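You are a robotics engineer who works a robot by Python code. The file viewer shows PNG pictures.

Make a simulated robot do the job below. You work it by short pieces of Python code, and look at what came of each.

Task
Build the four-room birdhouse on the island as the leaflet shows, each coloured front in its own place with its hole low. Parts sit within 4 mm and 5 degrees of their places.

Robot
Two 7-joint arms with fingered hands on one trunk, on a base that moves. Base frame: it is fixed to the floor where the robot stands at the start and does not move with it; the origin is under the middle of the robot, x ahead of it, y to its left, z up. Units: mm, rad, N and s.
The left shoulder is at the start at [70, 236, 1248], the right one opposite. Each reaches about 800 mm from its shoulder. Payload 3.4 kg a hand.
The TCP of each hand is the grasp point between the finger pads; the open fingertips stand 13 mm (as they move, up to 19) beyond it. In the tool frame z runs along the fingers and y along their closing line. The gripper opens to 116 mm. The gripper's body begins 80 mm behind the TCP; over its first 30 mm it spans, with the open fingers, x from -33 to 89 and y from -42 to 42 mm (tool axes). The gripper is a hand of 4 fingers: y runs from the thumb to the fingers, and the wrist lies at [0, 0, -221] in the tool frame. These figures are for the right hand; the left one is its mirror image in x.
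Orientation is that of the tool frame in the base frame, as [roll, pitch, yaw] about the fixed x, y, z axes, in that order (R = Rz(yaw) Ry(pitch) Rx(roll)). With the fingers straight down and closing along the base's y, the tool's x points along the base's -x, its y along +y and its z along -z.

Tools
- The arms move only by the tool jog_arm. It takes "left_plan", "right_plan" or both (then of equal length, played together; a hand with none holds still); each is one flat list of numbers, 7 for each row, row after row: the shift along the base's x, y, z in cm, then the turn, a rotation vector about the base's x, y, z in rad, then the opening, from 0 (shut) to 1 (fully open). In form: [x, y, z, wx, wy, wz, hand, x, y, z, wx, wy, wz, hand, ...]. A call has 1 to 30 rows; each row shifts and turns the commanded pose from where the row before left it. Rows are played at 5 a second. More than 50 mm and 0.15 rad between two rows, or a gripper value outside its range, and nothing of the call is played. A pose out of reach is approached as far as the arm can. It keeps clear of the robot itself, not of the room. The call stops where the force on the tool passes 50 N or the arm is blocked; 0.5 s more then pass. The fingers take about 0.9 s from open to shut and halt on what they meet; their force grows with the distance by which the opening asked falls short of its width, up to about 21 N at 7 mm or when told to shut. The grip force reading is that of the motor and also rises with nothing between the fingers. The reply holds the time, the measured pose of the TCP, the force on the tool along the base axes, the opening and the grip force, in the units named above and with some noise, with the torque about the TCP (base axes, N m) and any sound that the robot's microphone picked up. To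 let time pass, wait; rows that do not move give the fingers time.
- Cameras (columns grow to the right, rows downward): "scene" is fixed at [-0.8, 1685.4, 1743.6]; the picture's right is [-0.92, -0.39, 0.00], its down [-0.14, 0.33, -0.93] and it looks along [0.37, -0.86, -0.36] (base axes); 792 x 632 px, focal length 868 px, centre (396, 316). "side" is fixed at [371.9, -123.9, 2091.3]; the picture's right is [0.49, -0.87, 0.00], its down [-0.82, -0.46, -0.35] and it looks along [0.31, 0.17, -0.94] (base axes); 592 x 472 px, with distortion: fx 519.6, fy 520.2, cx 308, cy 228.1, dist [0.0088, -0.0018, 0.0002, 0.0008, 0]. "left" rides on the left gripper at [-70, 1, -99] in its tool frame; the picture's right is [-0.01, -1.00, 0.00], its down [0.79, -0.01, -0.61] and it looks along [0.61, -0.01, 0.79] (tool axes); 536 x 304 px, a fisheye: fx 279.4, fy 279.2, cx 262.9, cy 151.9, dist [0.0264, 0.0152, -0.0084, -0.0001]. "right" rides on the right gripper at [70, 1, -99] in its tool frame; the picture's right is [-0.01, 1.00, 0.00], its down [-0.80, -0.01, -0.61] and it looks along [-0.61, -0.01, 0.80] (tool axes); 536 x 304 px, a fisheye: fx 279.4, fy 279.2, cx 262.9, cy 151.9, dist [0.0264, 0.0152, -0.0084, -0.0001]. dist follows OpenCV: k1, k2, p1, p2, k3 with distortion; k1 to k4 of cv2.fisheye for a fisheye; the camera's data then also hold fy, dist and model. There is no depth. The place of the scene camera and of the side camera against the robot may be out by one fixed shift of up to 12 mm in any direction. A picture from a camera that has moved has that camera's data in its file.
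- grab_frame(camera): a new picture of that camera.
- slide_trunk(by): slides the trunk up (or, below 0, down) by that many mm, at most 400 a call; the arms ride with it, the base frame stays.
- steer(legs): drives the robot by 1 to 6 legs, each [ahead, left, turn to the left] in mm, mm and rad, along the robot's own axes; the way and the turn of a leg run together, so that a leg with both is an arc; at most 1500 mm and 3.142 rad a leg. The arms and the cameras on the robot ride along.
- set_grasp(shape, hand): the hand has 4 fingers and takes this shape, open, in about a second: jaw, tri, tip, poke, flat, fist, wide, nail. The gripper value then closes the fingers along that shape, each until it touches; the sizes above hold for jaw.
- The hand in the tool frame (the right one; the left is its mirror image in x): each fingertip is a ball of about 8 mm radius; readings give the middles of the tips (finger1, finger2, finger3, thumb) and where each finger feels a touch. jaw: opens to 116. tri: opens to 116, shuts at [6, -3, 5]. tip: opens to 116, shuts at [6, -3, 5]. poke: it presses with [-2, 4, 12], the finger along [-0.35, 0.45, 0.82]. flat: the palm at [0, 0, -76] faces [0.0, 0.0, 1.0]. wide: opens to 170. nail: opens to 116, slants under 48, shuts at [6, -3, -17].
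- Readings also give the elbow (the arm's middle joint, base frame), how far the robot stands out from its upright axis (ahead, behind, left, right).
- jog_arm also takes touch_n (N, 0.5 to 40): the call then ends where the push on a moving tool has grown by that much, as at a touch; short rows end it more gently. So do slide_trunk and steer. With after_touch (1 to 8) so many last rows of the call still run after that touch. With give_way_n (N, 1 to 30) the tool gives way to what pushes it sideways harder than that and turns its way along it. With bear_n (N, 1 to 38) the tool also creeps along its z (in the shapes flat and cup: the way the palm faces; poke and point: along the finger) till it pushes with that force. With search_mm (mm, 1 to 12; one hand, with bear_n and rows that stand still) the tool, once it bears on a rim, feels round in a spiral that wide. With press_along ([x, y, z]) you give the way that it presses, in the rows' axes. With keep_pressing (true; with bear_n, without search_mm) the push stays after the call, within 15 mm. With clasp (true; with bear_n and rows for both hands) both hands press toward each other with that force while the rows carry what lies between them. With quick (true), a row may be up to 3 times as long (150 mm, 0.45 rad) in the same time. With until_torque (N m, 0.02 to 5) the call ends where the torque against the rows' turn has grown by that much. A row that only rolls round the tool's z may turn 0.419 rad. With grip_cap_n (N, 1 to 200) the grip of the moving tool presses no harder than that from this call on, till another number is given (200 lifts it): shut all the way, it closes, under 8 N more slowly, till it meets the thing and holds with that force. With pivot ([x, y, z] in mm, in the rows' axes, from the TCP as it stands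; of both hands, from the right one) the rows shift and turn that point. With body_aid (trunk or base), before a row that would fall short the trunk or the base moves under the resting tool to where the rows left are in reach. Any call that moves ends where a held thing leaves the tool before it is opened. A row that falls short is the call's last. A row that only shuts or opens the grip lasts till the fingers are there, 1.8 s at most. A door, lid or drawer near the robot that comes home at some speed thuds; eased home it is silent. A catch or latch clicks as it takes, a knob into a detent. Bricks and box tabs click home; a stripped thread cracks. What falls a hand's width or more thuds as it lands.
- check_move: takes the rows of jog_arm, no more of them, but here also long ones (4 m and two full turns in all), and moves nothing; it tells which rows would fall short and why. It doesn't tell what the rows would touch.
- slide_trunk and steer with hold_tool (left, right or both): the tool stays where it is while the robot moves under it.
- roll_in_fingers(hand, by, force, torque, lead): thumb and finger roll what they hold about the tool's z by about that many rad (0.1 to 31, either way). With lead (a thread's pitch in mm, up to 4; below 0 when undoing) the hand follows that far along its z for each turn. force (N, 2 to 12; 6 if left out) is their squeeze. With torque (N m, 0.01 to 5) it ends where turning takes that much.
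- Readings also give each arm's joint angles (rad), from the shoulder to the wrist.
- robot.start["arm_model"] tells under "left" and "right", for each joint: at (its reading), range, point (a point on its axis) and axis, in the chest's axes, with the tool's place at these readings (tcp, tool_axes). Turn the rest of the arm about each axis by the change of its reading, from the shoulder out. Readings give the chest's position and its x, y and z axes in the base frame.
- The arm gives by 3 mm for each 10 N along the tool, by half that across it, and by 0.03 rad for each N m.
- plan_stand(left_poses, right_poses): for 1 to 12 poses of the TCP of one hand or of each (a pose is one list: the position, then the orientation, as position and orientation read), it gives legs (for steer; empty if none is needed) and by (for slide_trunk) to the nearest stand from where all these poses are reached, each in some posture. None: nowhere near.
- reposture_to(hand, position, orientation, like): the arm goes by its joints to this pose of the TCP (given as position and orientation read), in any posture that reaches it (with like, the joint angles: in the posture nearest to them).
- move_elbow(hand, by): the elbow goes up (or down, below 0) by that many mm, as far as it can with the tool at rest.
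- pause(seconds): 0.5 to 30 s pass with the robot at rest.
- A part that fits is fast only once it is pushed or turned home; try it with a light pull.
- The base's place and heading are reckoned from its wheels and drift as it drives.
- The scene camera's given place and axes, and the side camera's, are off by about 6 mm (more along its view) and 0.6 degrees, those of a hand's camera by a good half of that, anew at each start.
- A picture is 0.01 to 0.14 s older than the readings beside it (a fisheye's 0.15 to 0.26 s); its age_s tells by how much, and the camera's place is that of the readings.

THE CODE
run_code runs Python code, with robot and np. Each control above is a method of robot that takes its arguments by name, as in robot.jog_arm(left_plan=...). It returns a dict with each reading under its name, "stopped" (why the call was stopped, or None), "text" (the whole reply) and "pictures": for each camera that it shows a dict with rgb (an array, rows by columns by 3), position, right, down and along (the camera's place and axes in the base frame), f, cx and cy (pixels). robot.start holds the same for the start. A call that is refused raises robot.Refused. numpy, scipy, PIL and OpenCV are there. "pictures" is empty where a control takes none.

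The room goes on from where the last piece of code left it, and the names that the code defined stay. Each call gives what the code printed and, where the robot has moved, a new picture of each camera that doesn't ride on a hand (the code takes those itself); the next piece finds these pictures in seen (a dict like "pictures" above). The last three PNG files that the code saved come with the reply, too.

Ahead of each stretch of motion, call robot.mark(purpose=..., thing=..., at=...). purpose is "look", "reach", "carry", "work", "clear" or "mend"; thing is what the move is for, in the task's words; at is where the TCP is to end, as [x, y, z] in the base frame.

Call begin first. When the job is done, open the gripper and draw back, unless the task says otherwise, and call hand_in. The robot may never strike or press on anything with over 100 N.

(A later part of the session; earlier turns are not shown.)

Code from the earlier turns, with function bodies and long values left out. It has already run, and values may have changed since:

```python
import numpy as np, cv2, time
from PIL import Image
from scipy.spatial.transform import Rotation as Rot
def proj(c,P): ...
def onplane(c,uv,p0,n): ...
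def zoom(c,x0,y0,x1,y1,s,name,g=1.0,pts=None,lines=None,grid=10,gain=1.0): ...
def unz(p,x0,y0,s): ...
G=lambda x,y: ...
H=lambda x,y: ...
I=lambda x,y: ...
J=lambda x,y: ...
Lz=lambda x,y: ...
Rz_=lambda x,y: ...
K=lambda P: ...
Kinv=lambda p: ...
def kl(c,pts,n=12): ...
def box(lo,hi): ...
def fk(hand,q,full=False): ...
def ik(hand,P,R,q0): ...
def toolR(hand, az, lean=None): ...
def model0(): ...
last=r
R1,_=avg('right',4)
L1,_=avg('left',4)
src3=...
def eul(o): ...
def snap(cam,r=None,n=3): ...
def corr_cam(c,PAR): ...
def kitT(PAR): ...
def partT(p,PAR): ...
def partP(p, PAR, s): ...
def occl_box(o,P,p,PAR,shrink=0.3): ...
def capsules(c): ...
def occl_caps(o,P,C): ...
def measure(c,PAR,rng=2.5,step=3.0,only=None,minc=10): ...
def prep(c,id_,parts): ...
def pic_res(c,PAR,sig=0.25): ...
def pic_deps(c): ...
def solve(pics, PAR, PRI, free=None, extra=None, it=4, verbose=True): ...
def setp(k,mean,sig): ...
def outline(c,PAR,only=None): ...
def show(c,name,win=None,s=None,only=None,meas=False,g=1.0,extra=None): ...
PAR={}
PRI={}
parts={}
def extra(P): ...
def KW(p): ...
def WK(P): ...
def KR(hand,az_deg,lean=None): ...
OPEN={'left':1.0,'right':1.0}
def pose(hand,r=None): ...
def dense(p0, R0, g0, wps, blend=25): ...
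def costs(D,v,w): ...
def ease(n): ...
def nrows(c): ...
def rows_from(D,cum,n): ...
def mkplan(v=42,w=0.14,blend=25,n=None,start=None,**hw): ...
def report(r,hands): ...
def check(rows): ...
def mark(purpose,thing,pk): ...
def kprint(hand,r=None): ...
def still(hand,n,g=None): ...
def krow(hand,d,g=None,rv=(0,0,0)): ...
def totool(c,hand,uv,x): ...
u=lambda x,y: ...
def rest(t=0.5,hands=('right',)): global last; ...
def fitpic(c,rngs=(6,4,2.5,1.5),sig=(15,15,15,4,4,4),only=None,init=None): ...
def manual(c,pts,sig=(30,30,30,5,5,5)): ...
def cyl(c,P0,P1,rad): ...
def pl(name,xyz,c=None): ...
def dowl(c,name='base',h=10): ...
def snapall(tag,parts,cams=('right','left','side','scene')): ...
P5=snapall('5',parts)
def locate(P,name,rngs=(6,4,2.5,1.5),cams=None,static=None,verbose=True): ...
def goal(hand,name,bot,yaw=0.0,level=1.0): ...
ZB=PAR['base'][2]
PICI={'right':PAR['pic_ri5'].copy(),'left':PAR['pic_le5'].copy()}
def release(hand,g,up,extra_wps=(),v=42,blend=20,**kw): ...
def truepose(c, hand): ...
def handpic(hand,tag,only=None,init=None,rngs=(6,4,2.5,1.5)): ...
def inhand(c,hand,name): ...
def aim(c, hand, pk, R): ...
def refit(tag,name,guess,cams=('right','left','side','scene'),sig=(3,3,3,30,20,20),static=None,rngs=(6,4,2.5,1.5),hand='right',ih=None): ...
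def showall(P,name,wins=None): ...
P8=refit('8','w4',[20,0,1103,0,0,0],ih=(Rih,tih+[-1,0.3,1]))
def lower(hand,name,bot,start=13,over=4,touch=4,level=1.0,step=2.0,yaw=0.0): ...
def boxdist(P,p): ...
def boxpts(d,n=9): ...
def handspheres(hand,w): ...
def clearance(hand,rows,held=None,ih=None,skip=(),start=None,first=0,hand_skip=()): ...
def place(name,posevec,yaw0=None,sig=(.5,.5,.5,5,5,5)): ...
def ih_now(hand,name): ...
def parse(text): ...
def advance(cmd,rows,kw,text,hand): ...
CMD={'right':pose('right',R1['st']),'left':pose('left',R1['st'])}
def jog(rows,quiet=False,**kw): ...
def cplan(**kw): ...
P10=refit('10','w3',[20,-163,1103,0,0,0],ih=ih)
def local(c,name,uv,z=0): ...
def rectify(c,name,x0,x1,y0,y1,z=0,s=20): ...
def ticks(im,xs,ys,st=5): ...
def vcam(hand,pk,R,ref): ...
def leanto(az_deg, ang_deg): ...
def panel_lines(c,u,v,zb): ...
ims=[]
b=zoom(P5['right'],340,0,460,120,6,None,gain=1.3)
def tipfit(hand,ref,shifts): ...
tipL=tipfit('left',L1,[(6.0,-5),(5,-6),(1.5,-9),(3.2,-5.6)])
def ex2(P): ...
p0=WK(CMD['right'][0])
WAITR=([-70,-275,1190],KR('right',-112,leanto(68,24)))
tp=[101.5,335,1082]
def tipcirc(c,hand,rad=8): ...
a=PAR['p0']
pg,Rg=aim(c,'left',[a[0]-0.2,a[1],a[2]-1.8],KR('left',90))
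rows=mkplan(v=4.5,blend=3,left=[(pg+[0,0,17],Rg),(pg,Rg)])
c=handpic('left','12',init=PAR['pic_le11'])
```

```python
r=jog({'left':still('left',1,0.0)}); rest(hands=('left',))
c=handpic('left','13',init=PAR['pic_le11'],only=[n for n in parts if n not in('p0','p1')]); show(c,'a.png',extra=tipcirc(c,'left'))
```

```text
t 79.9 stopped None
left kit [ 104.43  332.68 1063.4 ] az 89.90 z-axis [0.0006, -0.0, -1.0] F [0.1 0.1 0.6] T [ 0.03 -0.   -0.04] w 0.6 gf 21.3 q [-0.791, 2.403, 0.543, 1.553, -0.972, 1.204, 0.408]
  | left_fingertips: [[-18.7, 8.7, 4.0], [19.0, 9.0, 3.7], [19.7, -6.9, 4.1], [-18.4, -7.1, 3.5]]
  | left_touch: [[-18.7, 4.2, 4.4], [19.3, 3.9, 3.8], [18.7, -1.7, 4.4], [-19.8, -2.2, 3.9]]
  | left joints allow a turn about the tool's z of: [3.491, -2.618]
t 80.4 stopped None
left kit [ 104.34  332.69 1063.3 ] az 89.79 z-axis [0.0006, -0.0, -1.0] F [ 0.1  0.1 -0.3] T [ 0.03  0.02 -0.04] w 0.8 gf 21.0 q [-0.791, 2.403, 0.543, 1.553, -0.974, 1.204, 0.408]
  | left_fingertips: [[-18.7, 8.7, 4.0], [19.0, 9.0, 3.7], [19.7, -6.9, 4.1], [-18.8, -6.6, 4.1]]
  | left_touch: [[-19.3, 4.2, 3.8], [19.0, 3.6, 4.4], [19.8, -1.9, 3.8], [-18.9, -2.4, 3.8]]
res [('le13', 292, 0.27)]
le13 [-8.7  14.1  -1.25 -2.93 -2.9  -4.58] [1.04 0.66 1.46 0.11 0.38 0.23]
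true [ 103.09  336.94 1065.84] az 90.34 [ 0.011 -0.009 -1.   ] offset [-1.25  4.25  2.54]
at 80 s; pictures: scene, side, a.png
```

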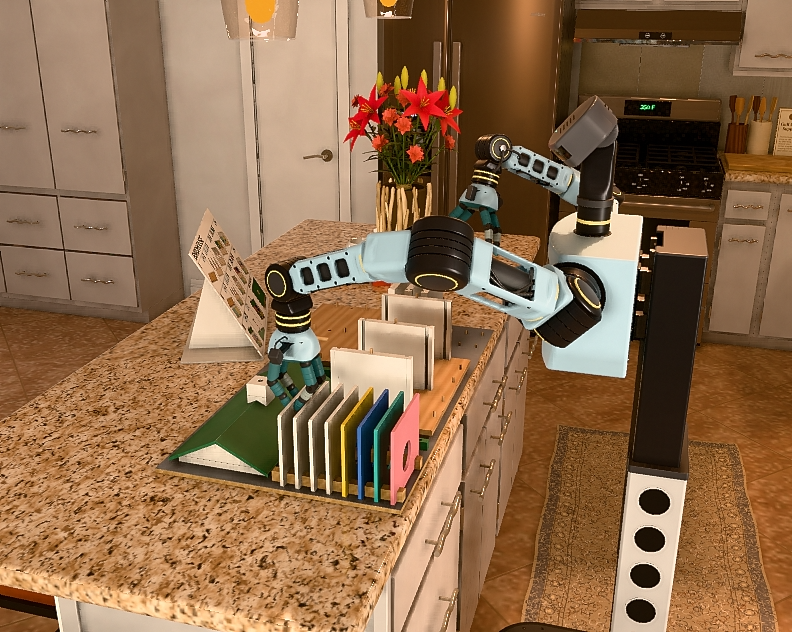

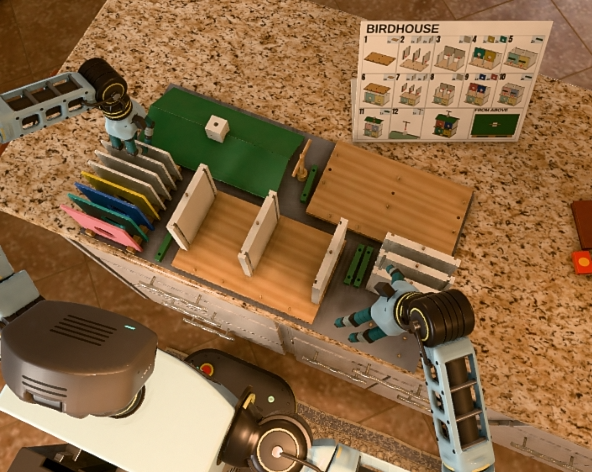

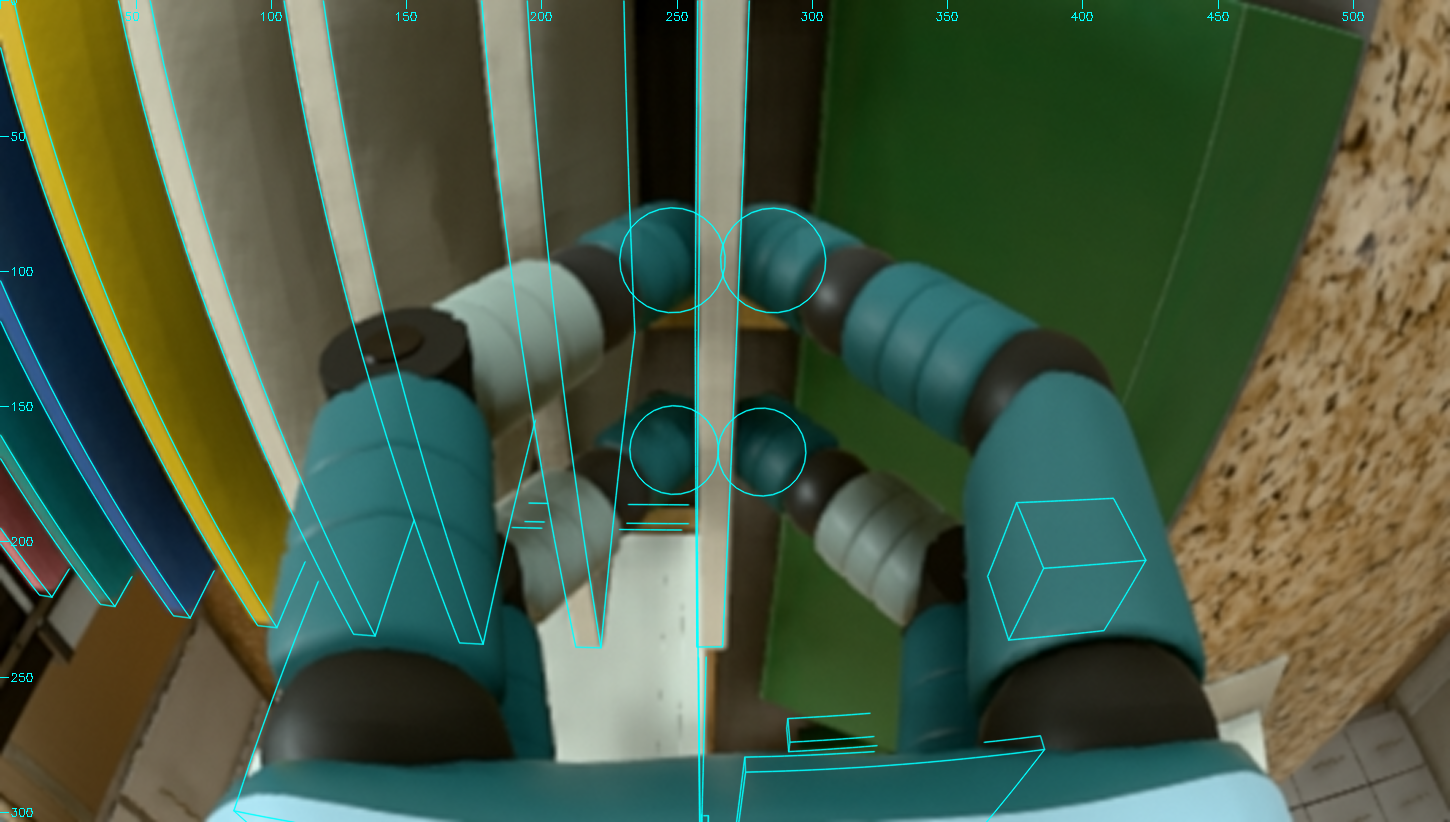

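```python
c=P5['right']; R,t=partT(c['parts']['p4'],PAR); cc=corr_cam(c,PAR); z=lambda x,y:unz((x-720,y),340,0,6)
print(((onplane(cc,[z(1268,311),z(1312,322)],t+R[:,1]*3,R[:,1])-t)@R),((onplane(cc,[z(1243,370),z(1285,386)],t-R[:,1]*3,R[:,1])-t)@R))
ihp=(np.array(ih_now('left','p0')[0]),np.array([0,1.0,-2.5]))
print(ih_now('left','p0'))
mark('carry','first back panel',[88,81.5,1083])
last=robot.slide_trunk(by=100,hold_tool='right'); report(last,['left','right']); print(last['chest position'],last['trunk travel left (down, up)'])
```

```text
[[-75.299   3.     -3.328]
 [-71.31    3.     -1.592]] [[-76.554  -3.     -3.222]
 [-73.749  -3.      0.152]]
(array([[-1.   ,  0.008,  0.003],
       [ 0.008,  1.   , -0.002],
       [-0.003, -0.002, -1.   ]]), array([-2.551,  2.938, -1.082]))
t 82.6 stopped None
left kit [ 104.32  332.59 1162.8 ] az 89.90 z-axis [0.0006, -0.0, -1.0] F [-0.  -0.3 -0.4] T [0.01 0.02 0.  ] w 0.8 gf 21.2 q [-0.794, 2.395, 0.559, 1.552, -0.984, 1.218, 0.414]
right kit [ -70.87 -274.16 1190.3 ] az -111.93 z-axis [0.1511, 0.3738, -0.9151] F [-0.1  0.4  0.1] T [-0.01  0.02  0.  ] w 116.1 gf 0.1 q [1.55, 1.796, -1.361, 2.339, -1.189, 1.367, 0.925]
  | left_fingertips: [[-18.7, 8.7, 4.0], [19.0, 9.0, 3.7], [19.7, -6.9, 4.1], [-18.8, -6.6, 4.1]]
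  | left_touch: [[-18.6, 4.3, 4.1], [19.7, 3.5, 3.8], [19.5, -1.7, 3.9], [-19.6, -2.1, 3.9]]
  | right_fingertips: [[18.8, 66.5, 4.9], [-18.7, 67.2, 4.5], [-18.9, -66.4, 5.3], [18.2, -65.8, 4.8]]
[231.7, 108.0, 1342.4] [-853.0, 87.0]
at 83 s; pictures: scene, side
```

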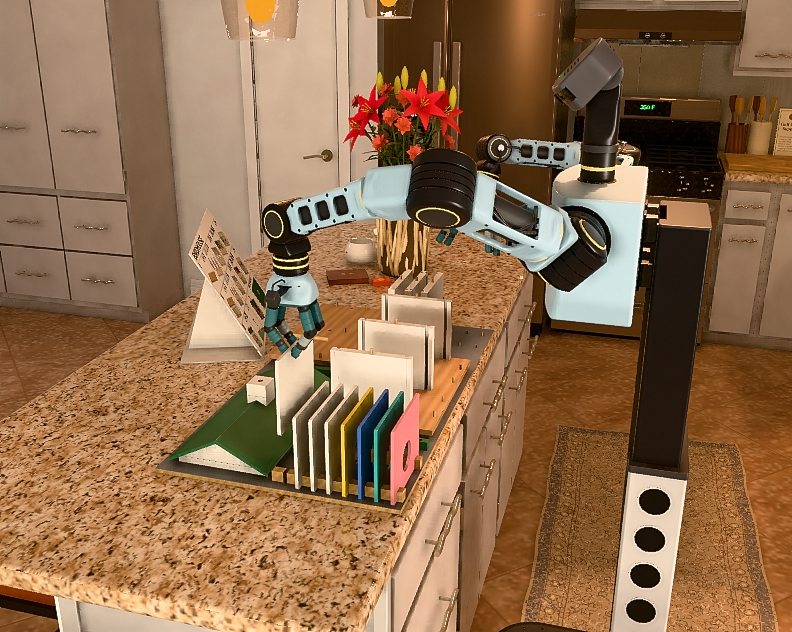

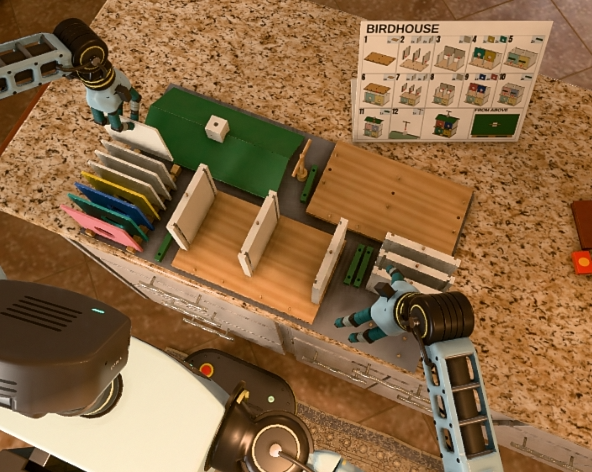

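```python
src3b=src3.replace("            if len(s)==0: continue\n","            if p['dim']=='d_panel':\n                if ei in(2,3,10,11): continue\n                s=s[(np.abs(s[:,0])<0.94) if ei in(0,1,8,9) else (np.abs(s[:,2]+0.5)<0.465)]\n            if len(s)==0: continue\n")
assert src3b!=src3; exec(src3b)
CMD['left']=(CMD['left'][0]+[0,0,100],CMD['left'][1]); print(WK(CMD['left'][0]),WK(CMD['right'][0]))
p0=WK(CMD['left'][0])
rows=cplan(v=38,blend=[30,12],left=[(KW([p0[0],p0[1],1243]),None),(KW([91.5,80,1243]),KR('left',90)),(KW([91.5,80,1228]),None)])
print(len(rows['left']),clearance('left',rows['left'],'p0',ihp))
r=jog(rows); rest(hands=('left',))
parts['p0']=dict(parts['p0'],edges=range(12))
PICI['right']=np.zeros(6); PICI['left']=np.array([0,0,-2,-2.7,-2,0.])
P14=refit('14','p0',[88,81.5,1229,0,0,0],ih=ihp,hand='left')
showall(P14,'p0')
```

```text
[ 105.373  333.756 1162.203] [ -70. -275. 1190.]
11 [('held-w4', 7.0, 10), ('held-w5', 7.5, 10), ('held-p1', 23.7, 0)]
t 85.1 stopped None
left kit [  95.27  157.96 1243.9 ] az 89.90 z-axis [0.0016, -0.0, -1.0] F [-0.2 -1.  -1.2] T [-0.04 -0.02  0.  ] w 0.8 gf 20.7 q [-1.148, 2.559, 1.367, 1.515, -1.227, 1.623, 0.908]
  | left_fingertips: [[-18.7, 8.7, 4.0], [19.0, 9.0, 3.7], [19.7, -6.9, 4.1], [-18.8, -6.6, 4.1]]
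  | left_touch: [[-18.6, 3.6, 4.0], [19.2, 3.4, 3.2], [19.0, -2.2, 3.4], [-19.4, -2.1, 3.9]]
  | left hand out of reach, approached as far as the arm can: row 8 (row 8: joint 1, 2 at its end (1 is at the shoulder); short by 20.0 mm and 0.0 rad)
  | left joints allow a turn about the tool's z of: [3.84, -2.094]
t 85.6 stopped None
left kit [  94.9  158.2 1244.2] az 89.90 z-axis [0.0016, -0.0, -1.0] F [ 0.3 -0.2 -0.7] T [-0.01  0.02 -0.03] w 0.8 gf 21.0 q [-1.148, 2.559, 1.367, 1.515, -1.227, 1.623, 0.908]
  | left_fingertips: [[-18.7, 8.7, 4.0], [19.0, 9.0, 3.7], [19.7, -6.9, 4.1], [-17.8, -6.6, 4.4]]
  | left_touch: [[-18.6, 4.1, 3.6], [19.5, 4.0, 4.0], [19.2, -3.0, 4.5], [-19.1, -2.6, 4.5]]
res [('ri14', 784, 0.24)]
ri14 [ 0.11  2.78  2.69  0.66 -0.23 -0.09] [0.37 0.4  0.46 0.19 0.16 0.16]
res [('le14', 225, 0.3)]
le14 [ 0.86 12.35  4.54 -7.64 -2.28 -0.85] [0.72 1.09 0.79 0.44 0.31 0.19]
guess [  87.725  160.579 1245.968    9.875    3.772  -11.896]
res [('ri14', 830, 0.25), ('le14', 258, 0.32), ('si14', 43, 0.3), ('sc14', 69, 0.27)]
p0 [  89.05  159.65 1243.76    9.26   -2.83  -35.8 ] sd [0.25 0.5  0.3  1.21 5.03 2.5 ] bottom centre [  93.96  159.26 1106.85] [('right', 46), ('left', 33), ('side', 43), ('scene', 69)]
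at 86 s; pictures: scene, side, a.png, b.png, c.png
```

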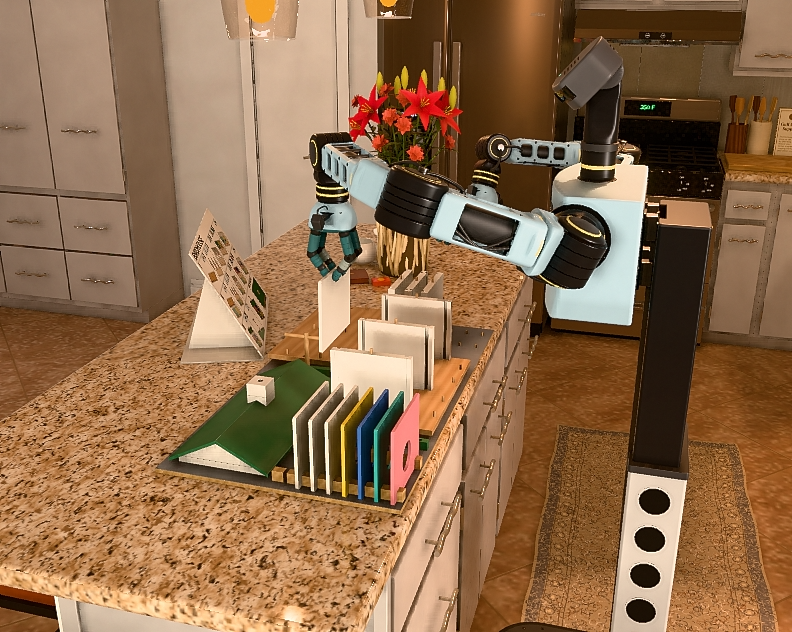

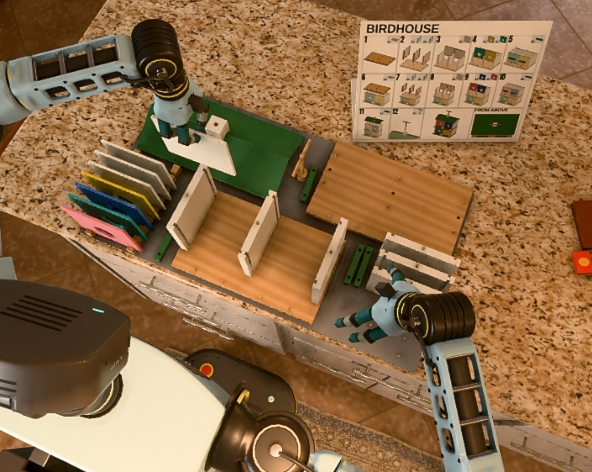

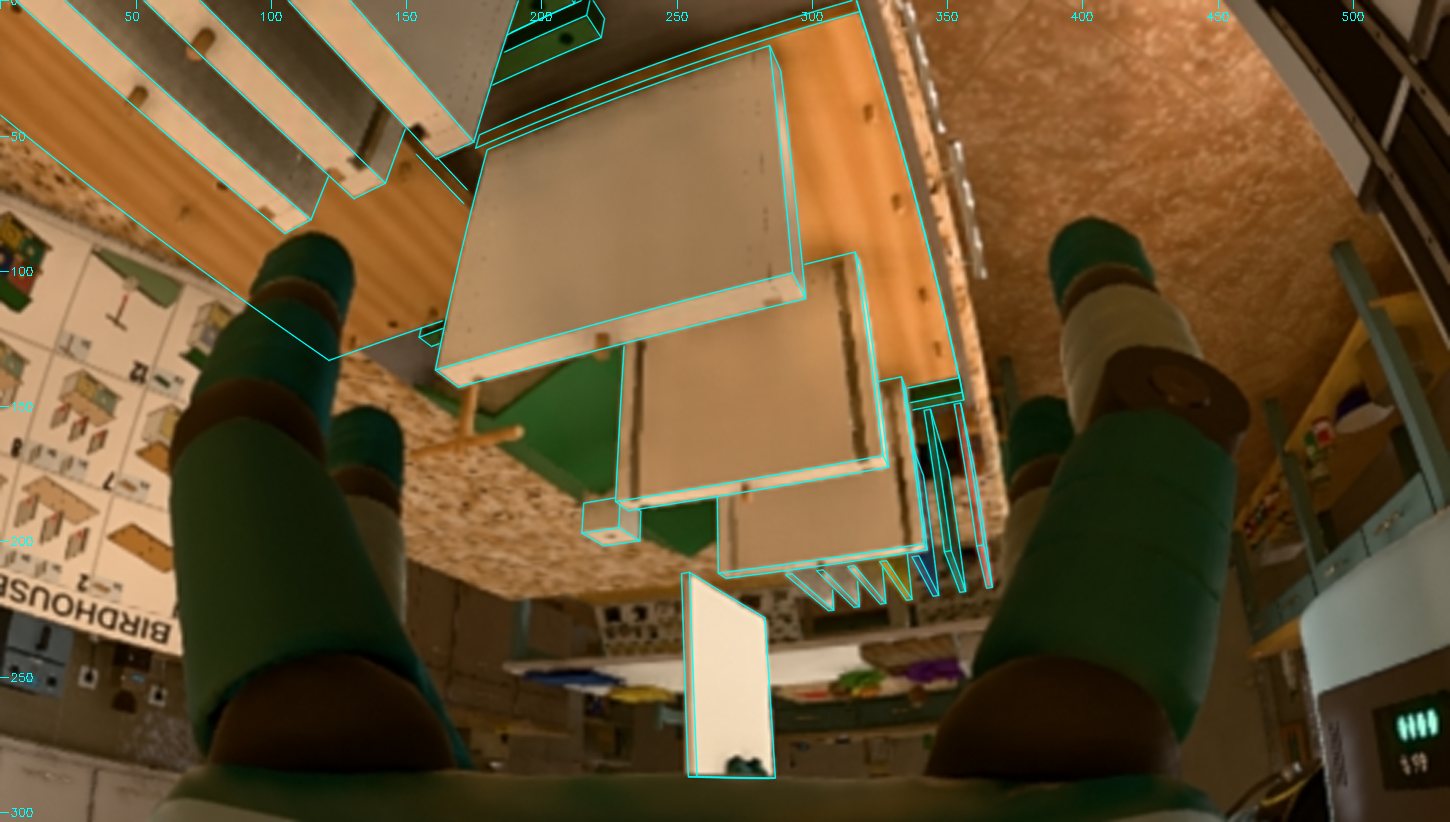

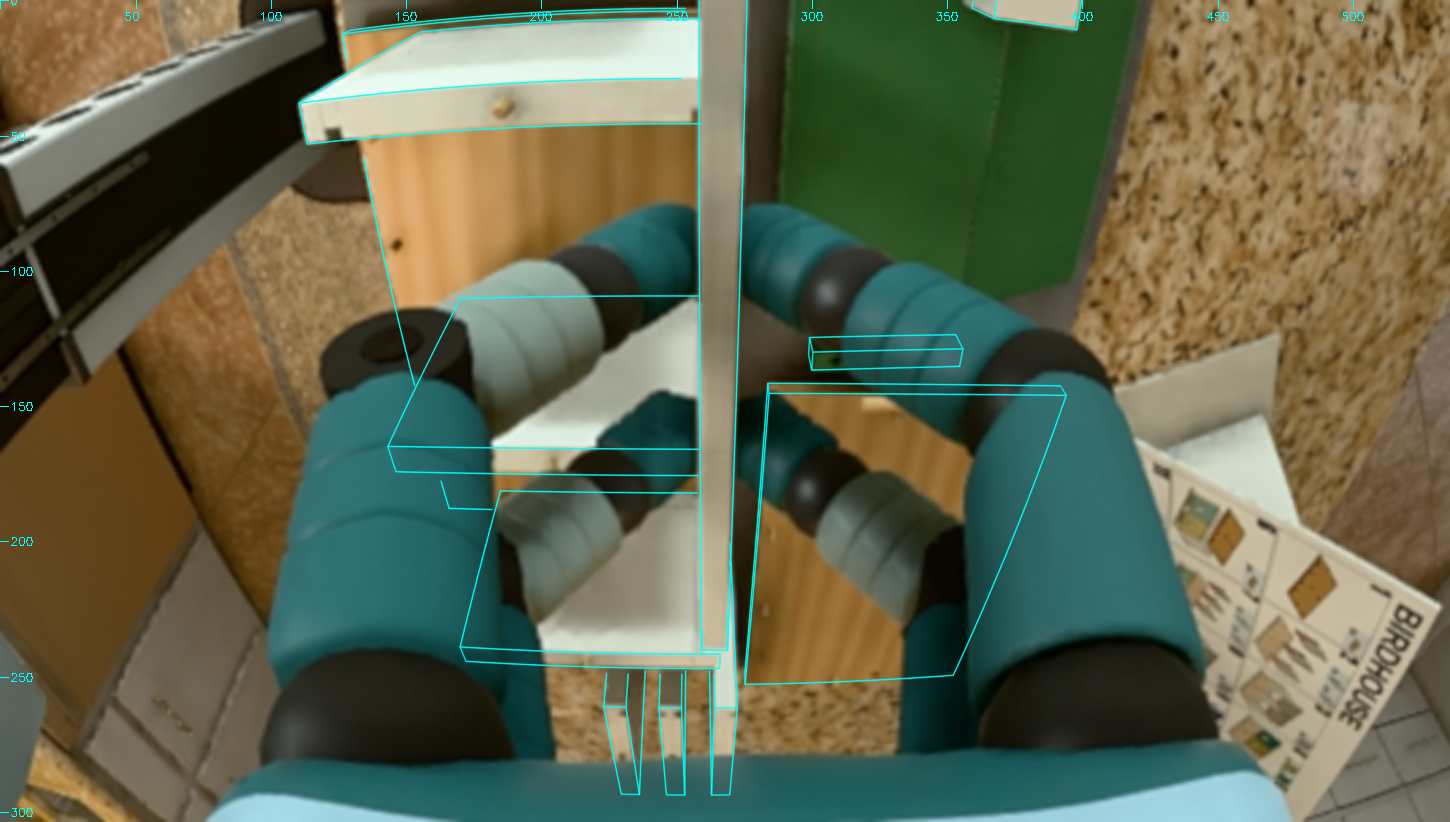

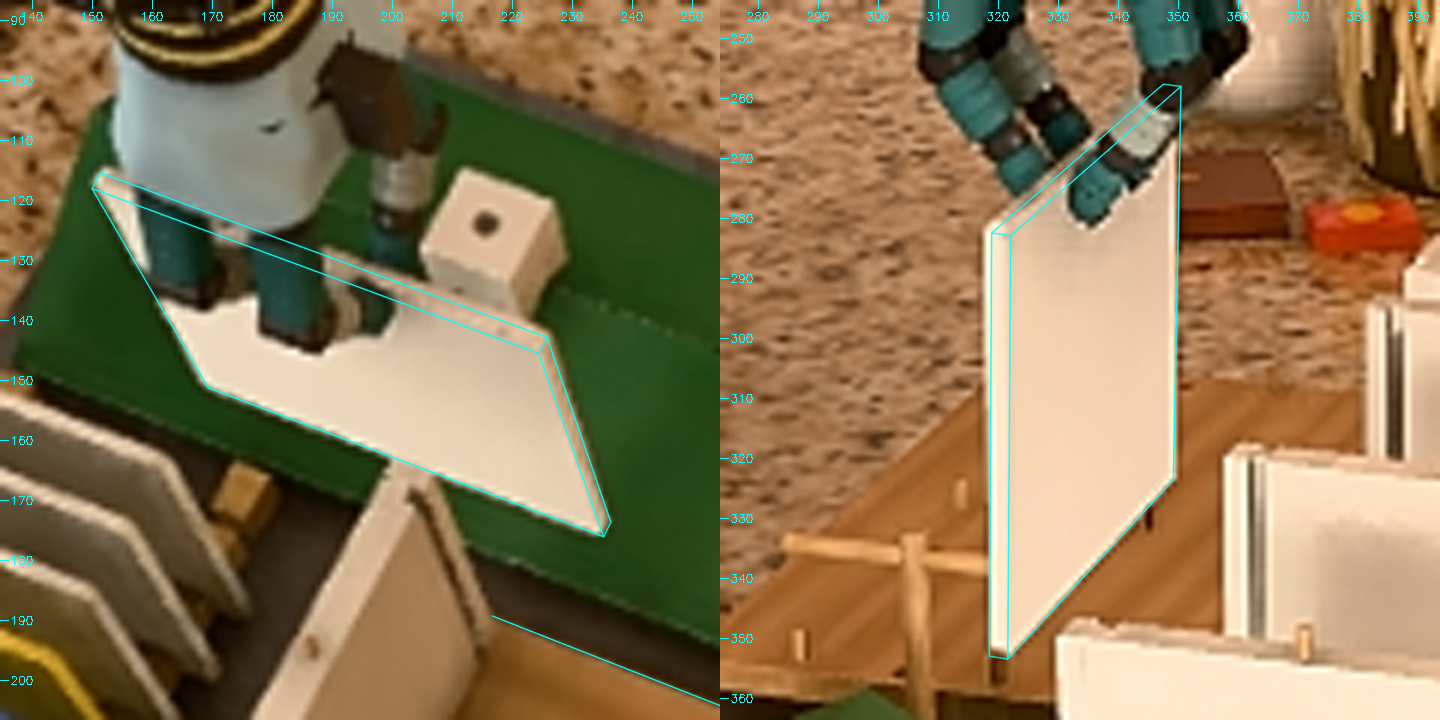

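```python
def tochest(p,R,st=None):
    st=st or last; ca=np.array(st['chest axes']); return (p-np.array(st['chest position']))@ca.T, ca@R
def fromchest(p,R,st=None):
    st=st or last; ca=np.array(st['chest axes']); return p@ca+np.array(st['chest position']), ca.T@R
qA=np.array(last['left_joint angles'])
def IK(hand,pk,R,q0): return ik(hand,*tochest(KW(pk),R),np.array(q0,float))
def jinterp(hand,qa,qb,n=11):
    for t in np.linspace(0,1,n):
        q=qa+(qb-qa)*t; p,R=fromchest(*fk(hand,q)); Rl=kitT(PAR)[0].T@R
        print('  %.1f'%t,WK(p).round(0),Rl[:,2].round(2),'az',np.degrees(np.arctan2(-Rl[1,0],-Rl[0,0])).round(0),'foot',WK(p+R[:,2]*135).round(0))
qB,e=IK('left',[91,80,1260],KR('left',90),[1.9,0.5,-1.7,1.4,-1.3,1.6,1.0]); print(qB,e); jinterp('left',qA,qB)
rows=mkplan(v=38,left=[(KW([91,80,1243]),KR('left',90))]); print(check(rows))
for pk in ([-40,480,1290],[-45,420,1290],[-60,400,1290]):
    rows=mkplan(v=42,left=[(KW(pk),KR('left',90))]); print(pk,check(rows))
    q1,e=IK('left',pk,KR('left',90),[-0.8,1.8,0.9,1.8,-1.3,1.6,0.3]); q2,e2=IK('left',pk,KR('left',90),[1.8,1.4,-1.6,1.8,-1.3,1.6,0.3]); print(q1,e,q2,e2); jinterp('left',q1,q2,6)
```

```text
[ 1.942  0.36  -1.662  1.366 -1.239  1.68   1.011] 0.00036572134996611534
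  0.0 [  93.  156. 1244.] [ 0.  0. -1.] az 90.0 foot [  93.  156. 1109.]
  0.1 [ 110.  304. 1295.] [ 0.1   0.09 -0.99] az 109.0 foot [ 124.  317. 1161.]
  0.2 [  81.  430. 1321.] [ 0.14  0.08 -0.99] az 127.0 foot [ 101.  440. 1187.]
  0.3 [  39.  509. 1301.] [ 0.17 -0.04 -0.98] az 140.0 foot [  62.  503. 1168.]
  0.4 [  17.  528. 1249.] [ 0.19 -0.23 -0.95] az 148.0 foot [  43.  497. 1120.]
  0.5 [  30.  488. 1196.] [ 0.18 -0.44 -0.88] az 151.0 foot [  54.  428. 1077.]
  0.6 [  64.  401. 1170.] [ 0.1  -0.59 -0.8 ] az 146.0 foot [  77.  322. 1062.]
  0.7 [  94.  293. 1178.] [-0.03 -0.63 -0.77] az 133.0 foot [  90.  207. 1073.]
  0.8 [ 103.  189. 1205.] [-0.14 -0.54 -0.83] az 116.0 foot [  84.  116. 1093.]
  0.9 [  95.  114. 1234.] [-0.14 -0.32 -0.94] az 99.0 foot [  76.   71. 1107.]
  1.0 [  91.   80. 1260.] [-0.  0. -1.] az 90.0 foot [  91.   80. 1125.]
left hand would fall short: row 1, 2, 3 (row 1: joint 1, 2 at its end (1 is at the shoulder); short by 23.0 mm and 0.0 rad; another posture of the arm reaches the last pose; with body_aid the robot looks for a place from which the rows are in reach)
left fingertips at the last pose, as now bent (base frame): [[711.0, 244.0, 1238.0], [716.0, 207.0, 1238.0], [731.0, 208.0, 1238.0], [727.0, 246.0, 1238.0]]
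[-40, 480, 1290] every row is in reach
left fingertips at the last pose, as now bent (base frame): [[534.0, 627.0, 1285.0], [539.0, 589.0, 1285.0], [555.0, 591.0, 1285.0], [550.0, 629.0, 1285.0]]
[-0.158  1.647  0.622  1.76  -1.396  2.007  0.26 ] 0.010785246829524184 [ 0.249  2.01  -0.056  1.76  -1.109  1.686  0.151] 0.009367217064296239
  0.0 [ -40.  480. 1290.] [-0.  0. -1.] az 90.0 foot [ -40.  480. 1155.]
  0.2 [ -34.  471. 1290.] [-0.01  0.01 -1.  ] az 88.0 foot [ -34.  472. 1155.]
  0.4 [ -31.  467. 1290.] [-0.01  0.01 -1.  ] az 87.0 foot [ -32.  468. 1155.]
  0.6 [ -31.  467. 1290.] [-0.01  0.01 -1.  ] az 87.0 foot [ -33.  468. 1155.]
  0.8 [ -34.  471. 1290.] [-0.01  0.01 -1.  ] az 88.0 foot [ -36.  472. 1155.]
  1.0 [ -40.  480. 1290.] [ 0.  0. -1.] az 90.0 foot [ -40.  480. 1155.]
[-45, 420, 1290] every row is in reach
left fingertips at the last pose, as now bent (base frame): [[536.0, 566.0, 1285.0], [541.0, 529.0, 1285.0], [557.0, 531.0, 1285.0], [552.0, 568.0, 1285.0]]
[-0.575  1.664  1.065  1.92  -1.312  1.994  0.479] 0.0007693174888387264 [ 2.41   1.483 -1.912  1.92  -1.321  2.007  0.482] 0.011030325632210264
  0.0 [ -45.  420. 1290.] [-0.  0. -1.] az 90.0 foot [ -45.  420. 1155.]
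  0.2 [ -54.  435. 1287.] [ 0.   -0.02 -1.  ] az 93.0 foot [ -54.  432. 1152.]
  0.4 [ -57.  436. 1280.] [ 0.   -0.06 -1.  ] az 94.0 foot [ -56.  428. 1146.]
  0.6 [ -52.  427. 1277.] [ 0.   -0.08 -1.  ] az 92.0 foot [ -52.  417. 1142.]
  0.8 [ -46.  419. 1280.] [-0.   -0.06 -1.  ] az 90.0 foot [ -46.  411. 1145.]
  1.0 [ -45.  420. 1290.] [ 0.  0. -1.] az 90.0 foot [ -45.  420. 1155.]
[-60, 400, 1290] every row is in reach
left fingertips at the last pose, as now bent (base frame): [[524.0, 545.0, 1285.0], [528.0, 507.0, 1285.0], [544.0, 509.0, 1285.0], [540.0, 546.0, 1285.0]]
[-0.566  1.644  1.086  2.011 -1.272  2.004  0.565] 0.0009518064728406402 [ 2.527  1.499 -2.006  2.011 -1.275  2.007  0.566] 0.015778722299309485
  0.0 [ -60.  400. 1290.] [-0.  0. -1.] az 90.0 foot [ -60.  400. 1155.]
  0.2 [ -66.  411. 1288.] [ 0.   -0.02 -1.  ] az 92.0 foot [ -66.  408. 1153.]
  0.4 [ -68.  411. 1283.] [ 0.   -0.05 -1.  ] az 93.0 foot [ -67.  404. 1148.]
  0.6 [ -64.  404. 1280.] [ 0.   -0.06 -1.  ] az 92.0 foot [ -64.  395. 1146.]
  0.8 [ -60.  398. 1283.] [-0.   -0.04 -1.  ] az 90.0 foot [ -60.  391. 1148.]
  1.0 [ -60.  400. 1290.] [ 0.  0. -1.] az 90.0 foot [ -60.  400. 1155.]
at 86 s; pictures: scene, side
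```

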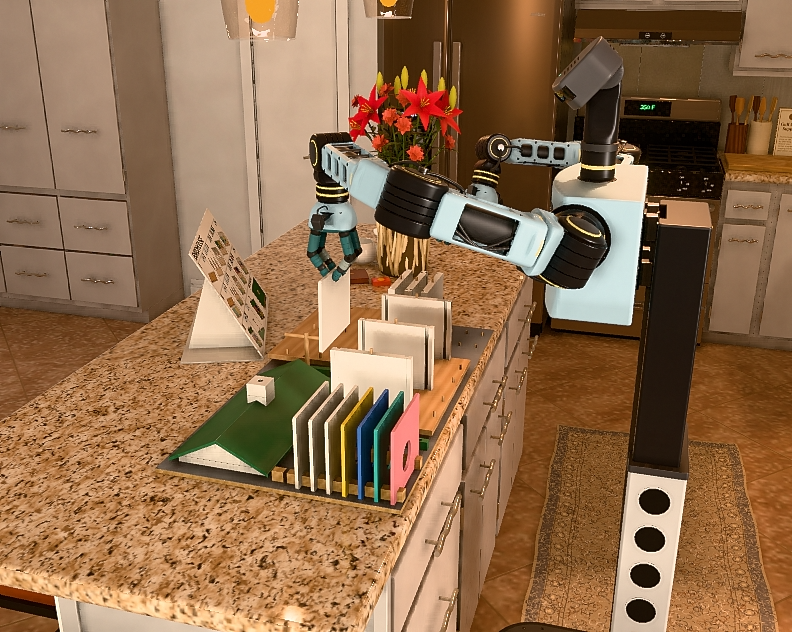

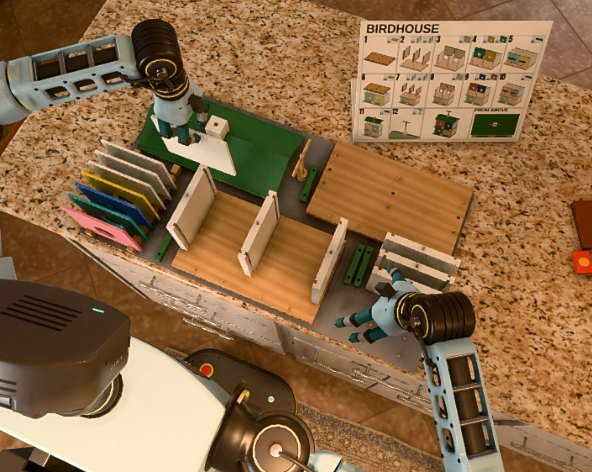

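```python
CMD['left']=pose('left')
C_=[-45,405,1275]
rows=cplan(v=42,left=[(KW([80,200,1270]),KR('left',90)),(KW(C_),None)]); print(check(rows))
mark('mend','first back panel (change of shoulder posture)',C_)
r=jog(rows)
qA=np.array(last['left_joint angles'])
D_=[-25,365,1290]
qB,e=IK('left',D_,KR('left',90),[2.0,1.3,-1.6,1.9,-1.3,1.8,0.6]); print(qB,e); jinterp('left',qA,qB)
```

```text
every row is in reach
left fingertips at the last pose, as now bent (base frame): [[538.0, 551.0, 1270.0], [543.0, 514.0, 1270.0], [559.0, 516.0, 1270.0], [554.0, 553.0, 1270.0]]
t 88.4 stopped None
left kit [ -45.75  406.93 1272.8 ] az 89.90 z-axis [0.0016, -0.001, -1.0] F [-0.4 -0.5  0. ] T [ 0.04 -0.02 -0.01] w 0.8 gf 20.9 q [-0.555, 1.651, 1.004, 1.991, -1.311, 1.941, 0.531]
  | left_fingertips: [[-18.7, 8.7, 4.0], [19.0, 9.0, 3.7], [19.7, -6.9, 4.1], [-17.8, -6.6, 4.4]]
  | left_touch: [[-18.6, 4.5, 3.8], [18.7, 3.5, 4.1], [19.4, -2.0, 4.4], [-19.1, -1.4, 4.0]]
  | left joints allow a turn about the tool's z of: [3.491, -2.443]
[ 2.059  1.343 -1.577  1.943 -1.282  1.963  0.661] 0.00021606439456880175
  0.0 [ -47.  406. 1273.] [ 0. -0. -1.] az 90.0 foot [ -46.  406. 1138.]
  0.1 [ -51.  413. 1272.] [ 0.   -0.03 -1.  ] az 93.0 foot [ -50.  410. 1137.]
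  0.2 [ -53.  416. 1268.] [ 0.01 -0.06 -1.  ] az 94.0 foot [ -52.  408. 1133.]
  0.3 [ -53.  413. 1265.] [ 0.01 -0.09 -1.  ] az 95.0 foot [ -52.  401. 1130.]
  0.4 [ -50.  407. 1262.] [ 0.   -0.12 -0.99] az 95.0 foot [ -49.  390. 1128.]
  0.5 [ -45.  397. 1261.] [ 0.   -0.14 -0.99] az 94.0 foot [ -45.  378. 1127.]
  0.6 [ -40.  386. 1262.] [-0.   -0.15 -0.99] az 93.0 foot [ -40.  366. 1128.]
  0.7 [ -34.  376. 1266.] [-0.01 -0.14 -0.99] az 91.0 foot [ -35.  358. 1132.]
  0.8 [ -30.  368. 1272.] [-0.01 -0.1  -0.99] az 90.0 foot [ -31.  354. 1138.]
  0.9 [ -27.  364. 1280.] [-0.01 -0.06 -1.  ] az 90.0 foot [ -27.  356. 1145.]
  1.0 [ -25.  365. 1290.] [-0.  0. -1.] az 90.0 foot [ -25.  365. 1155.]
at 88 s; pictures: scene, side
```

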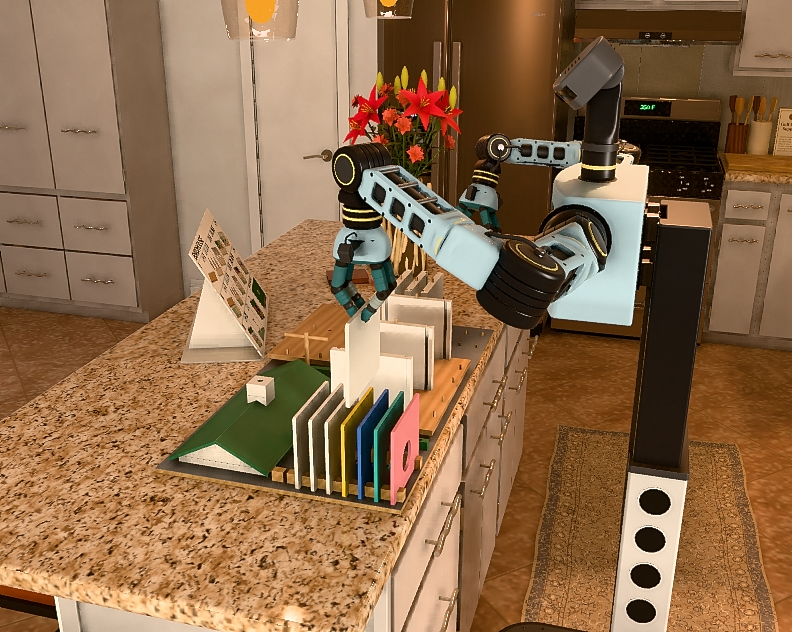

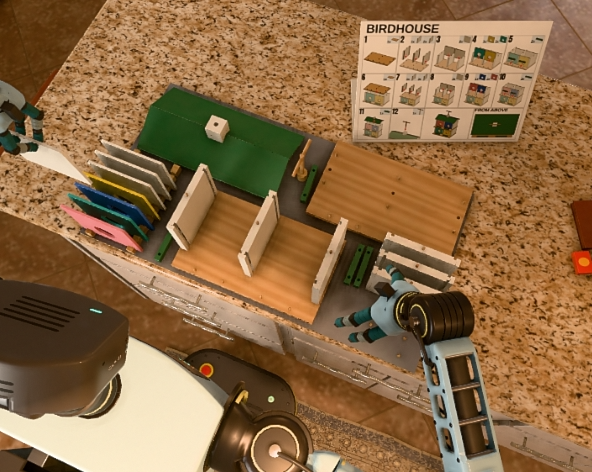

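```python
D_=[-20,355,1275]
qB,e=IK('left',D_,KR('left',90),[2.0,1.3,-1.6,1.9,-1.3,1.8,0.6]); print(qB,e)
mark('mend','first back panel (change of shoulder posture)',D_)
last=robot.reposture_to(hand='left',position=[float(x) for x in KW(D_)],orientation=[float(x) for x in Rot.from_matrix(KR('left',90)).as_euler('xyz')],like=[float(x) for x in qB]); report(last,['left'])
CMD['left']=(KW(D_),KR('left',90))
# panel in the hand, from the readings and the last four-camera fit
def ih_read(P,hand,name):
    c=P[hand] if hand in P else list(P.values())[0]; p,R=pose(hand,c['st']); Rw,tw=partT(c['parts'][name],PAR); return R.T@Rw,R.T@(tw-p)
ihp=ih_read(P14,'left','p0'); print(ihp)
def handfor(name,ih,bot,yaw0=None,rv=(0,0,0)):
    Rw=kitT(PAR)[0]@Rot.from_rotvec(rv).as_matrix()@Rot.from_euler('z',parts[name].get('yaw0',0) if yaw0 is None else yaw0).as_matrix(); tw=KW(bot)+Rw[:,2]*PAR[parts[name]['dim']][2]
    R=Rw@ih[0].T; return tw-R@ih[1],R
pg,Rg=handfor('p0',ihp,[86,81.5,ZB+140+6]); print(WK(pg))
rows=cplan(v=38,blend=14,left=[(pg+[0,0,20],Rg),(pg,Rg)]); print(check(rows),clearance('left',rows['left'],'p0',ihp))
```

```text
[ 2.033  1.331 -1.596  1.966 -1.296  1.915  0.684] 0.00022218341469573653
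Traceback (most recent call last):
  File "code53", line 5, in <module>
    last=robot.reposture_to(hand='left',position=[float(x) for x in KW(D_)],orientation=[float(x) for x in Rot.from_matrix(KR('left',90)).as_euler('xyz')],like=[float(x) for x in qB]); report(last,['left'])
Refused: it found no way there; nothing moved
at 88 s; pictures: scene, side
```

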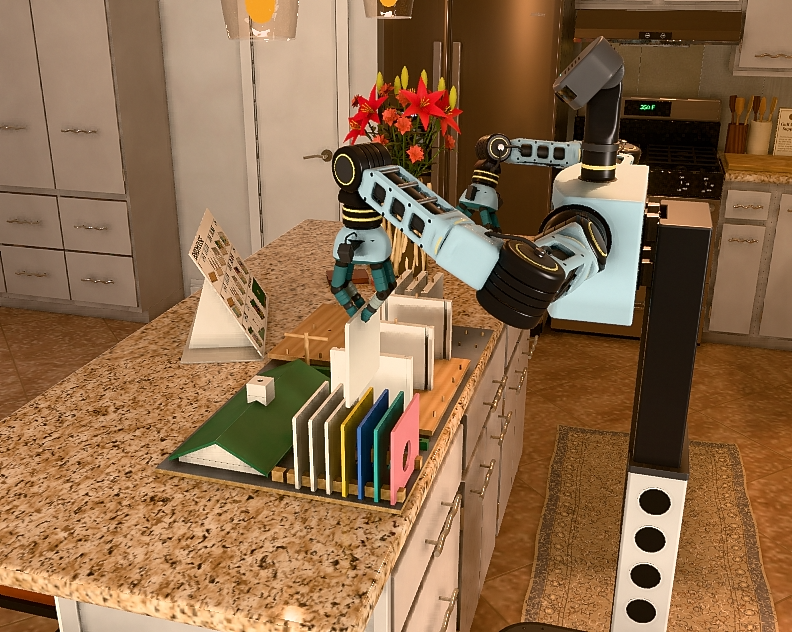

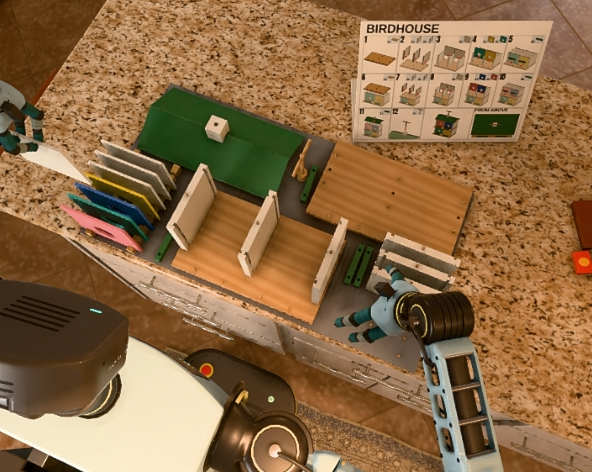

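```python
def minfoot(qa,qb):
    zs=[];dev=[]
    for t in np.linspace(0,1,21):
        p,R=fromchest(*fk('left',qa+(qb-qa)*t)); zs.append(min((p+R[:,2]*135+R[:,0]*s)[2] for s in(-78,78)))
    return min(zs)
done=False
for D_,q0 in [([-20,355,1275],[1.6,1.3,-1.2,1.9,-1.2,1.8,0.6]),([0,330,1275],[1.6,1.15,-1.3,1.85,-1.2,1.75,0.7]),([0,330,1290],[1.9,1.15,-1.5,1.85,-1.2,1.75,0.7]),([20,300,1290],[1.7,1.0,-1.3,1.85,-1.2,1.75,0.7]),([-45,405,1275],[1.6,1.5,-1.2,2.0,-1.3,1.9,0.5]),([-10,380,1310],[1.9,1.3,-1.4,1.8,-1.3,1.9,0.5])]:
    qB,e=IK('left',D_,KR('left',90),q0); mf=minfoot(qA,qB); print(D_,qB,round(e,2),round(mf))
    if mf<1090 or e>1: continue
    try:
        last=robot.reposture_to(hand='left',position=[float(x) for x in KW(D_)],orientation=[float(x) for x in Rot.from_matrix(KR('left',90)).as_euler('xyz')],like=[float(x) for x in qB]); report(last,['left']); done=True; CMD['left']=(KW(D_),KR('left',90)); break
    except robot.Refused as ex: print('refused',ex)
```

```text
[-20, 355, 1275] [ 1.676  1.316 -1.2    1.966 -1.35   1.993  0.705] 0.0 1111
refused it found no way there; nothing moved
[0, 330, 1275] [ 1.732  1.212 -1.277  1.912 -1.356  1.967  0.755] 0.0 1099
refused it found no way there; nothing moved
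[0, 330, 1290] [ 1.97   1.205 -1.509  1.884 -1.288  1.934  0.738] 0.0 1103
refused it found no way there; nothing moved
[20, 300, 1290] [ 1.804  1.077 -1.333  1.822 -1.339  1.967  0.807] 0.0 1093
refused it found no way there; nothing moved
[-45, 405, 1275] [ 1.707  1.485 -1.221  1.983 -1.352  2.007  0.551] 0.0 1128
refused it found no way there; nothing moved
[-10, 380, 1310] [ 2.082  1.293 -1.571  1.822 -1.296  2.007  0.592] 0.0 1117
refused it found no way there; nothing moved
at 88 s; pictures: scene, side
```

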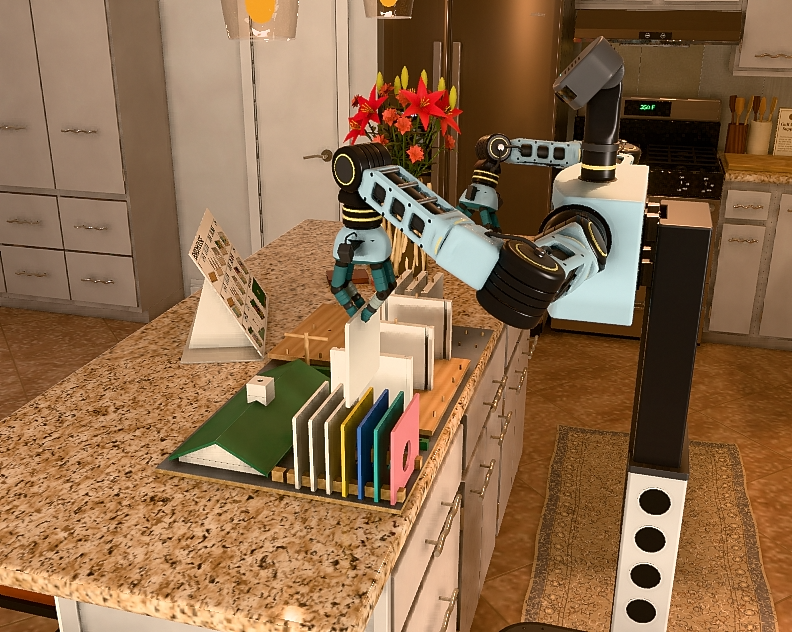

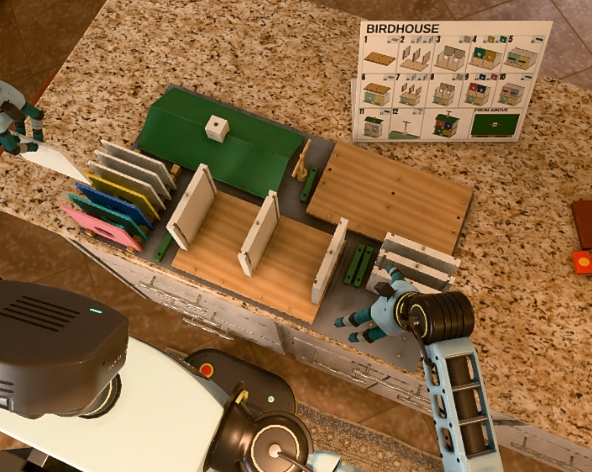

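```python
Rv=KR('left',90); out=[]
def longrows(hand,wps,start=None):
    p,R=start or CMD[hand]; rows=[]
    for pk,Rn in wps:
        P=KW(pk); rows.append(np.r_[(P-p)/10,Rot.from_matrix(Rn@R.T).as_rotvec(),OPEN[hand]]); p,R=P,Rn
    return {hand:np.array(rows)}
t=time.time()
for via in ([],[[-90,405,1275]],[[-130,405,1260]],[[-170,420,1230]],[[-170,420,1150],[-150,380,1240]],[[-90,460,1240]],[[-130,480,1230]],[[-100,340,1240]],[[-140,340,1230]],[[-45,520,1240]],[[-100,560,1200]],[[-45,405,1225]]):
    wps=[(v,Rv) for v in via]+[([0,300,1245],Rv),([91,80,1243],Rv)]
    print(via,check(longrows('left',wps)).split('\n')[0][:230])
print(time.time()-t)
```

```text
[] left hand would fall short: row 2 (row 2: joint 1, 2 at its end (1 is at the shoulder); short by 61.0 mm and 0.0 rad; another posture of the arm reaches the last pose; with body_aid the robot looks for a place from which the rows 
[[-90, 405, 1275]] left hand would fall short: row 3 (row 3: joint 1, 2 at its end (1 is at the shoulder); short by 60.0 mm and 0.0 rad; another posture of the arm reaches the last pose; with body_aid the robot looks for a place from which the rows 
[[-130, 405, 1260]] every row is in reach
[[-170, 420, 1230]] left hand would fall short: row 3 (row 3: joint 1, 2 at its end (1 is at the shoulder); short by 61.0 mm and 0.0 rad; another posture of the arm reaches the last pose; with body_aid the robot looks for a place from which the rows 
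[[-170, 420, 1150], [-150, 380, 1240]] left hand would fall short: row 4 (row 4: joint 1, 2 at its end (1 is at the shoulder); short by 59.0 mm and 0.0 rad; another posture of the arm reaches the last pose; with body_aid the robot looks for a place from which the rows 
[[-90, 460, 1240]] left hand would fall short: row 3 (row 3: joint 1, 2 at its end (1 is at the shoulder); short by 60.0 mm and 0.0 rad; another posture of the arm reaches the last pose; with body_aid the robot looks for a place from which the rows 
[[-130, 480, 1230]] left hand would fall short: row 3 (row 3: joint 1, 2 at its end (1 is at the shoulder); short by 61.0 mm and 0.0 rad; another posture of the arm reaches the last pose; with body_aid the robot looks for a place from which the rows 
[[-100, 340, 1240]] left hand would fall short: row 3 (row 3: joint 1, 2 at its end (1 is at the shoulder); short by 60.0 mm and 0.0 rad; another posture of the arm reaches the last pose; with body_aid the robot looks for a place from which the rows 
[[-140, 340, 1230]] left hand would fall short: row 3 (row 3: joint 1, 2 at its end (1 is at the shoulder); short by 60.0 mm and 0.0 rad; another posture of the arm reaches the last pose; with body_aid the robot looks for a place from which the rows 
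[[-45, 520, 1240]] left hand would fall short: row 3 (row 3: joint 1, 2 at its end (1 is at the shoulder); short by 61.0 mm and 0.0 rad; another posture of the arm reaches the last pose; with body_aid the robot looks for a place from which the rows 
[[-100, 560, 1200]] every row is in reach
[[-45, 405, 1225]] left hand would fall short: row 3 (row 3: joint 1, 2 at its end (1 is at the shoulder); short by 60.0 mm and 0.0 rad; another posture of the arm reaches the last pose; with body_aid the robot looks for a place from which the rows 
7.848968267440796
at 88 s; pictures: scene, side
```

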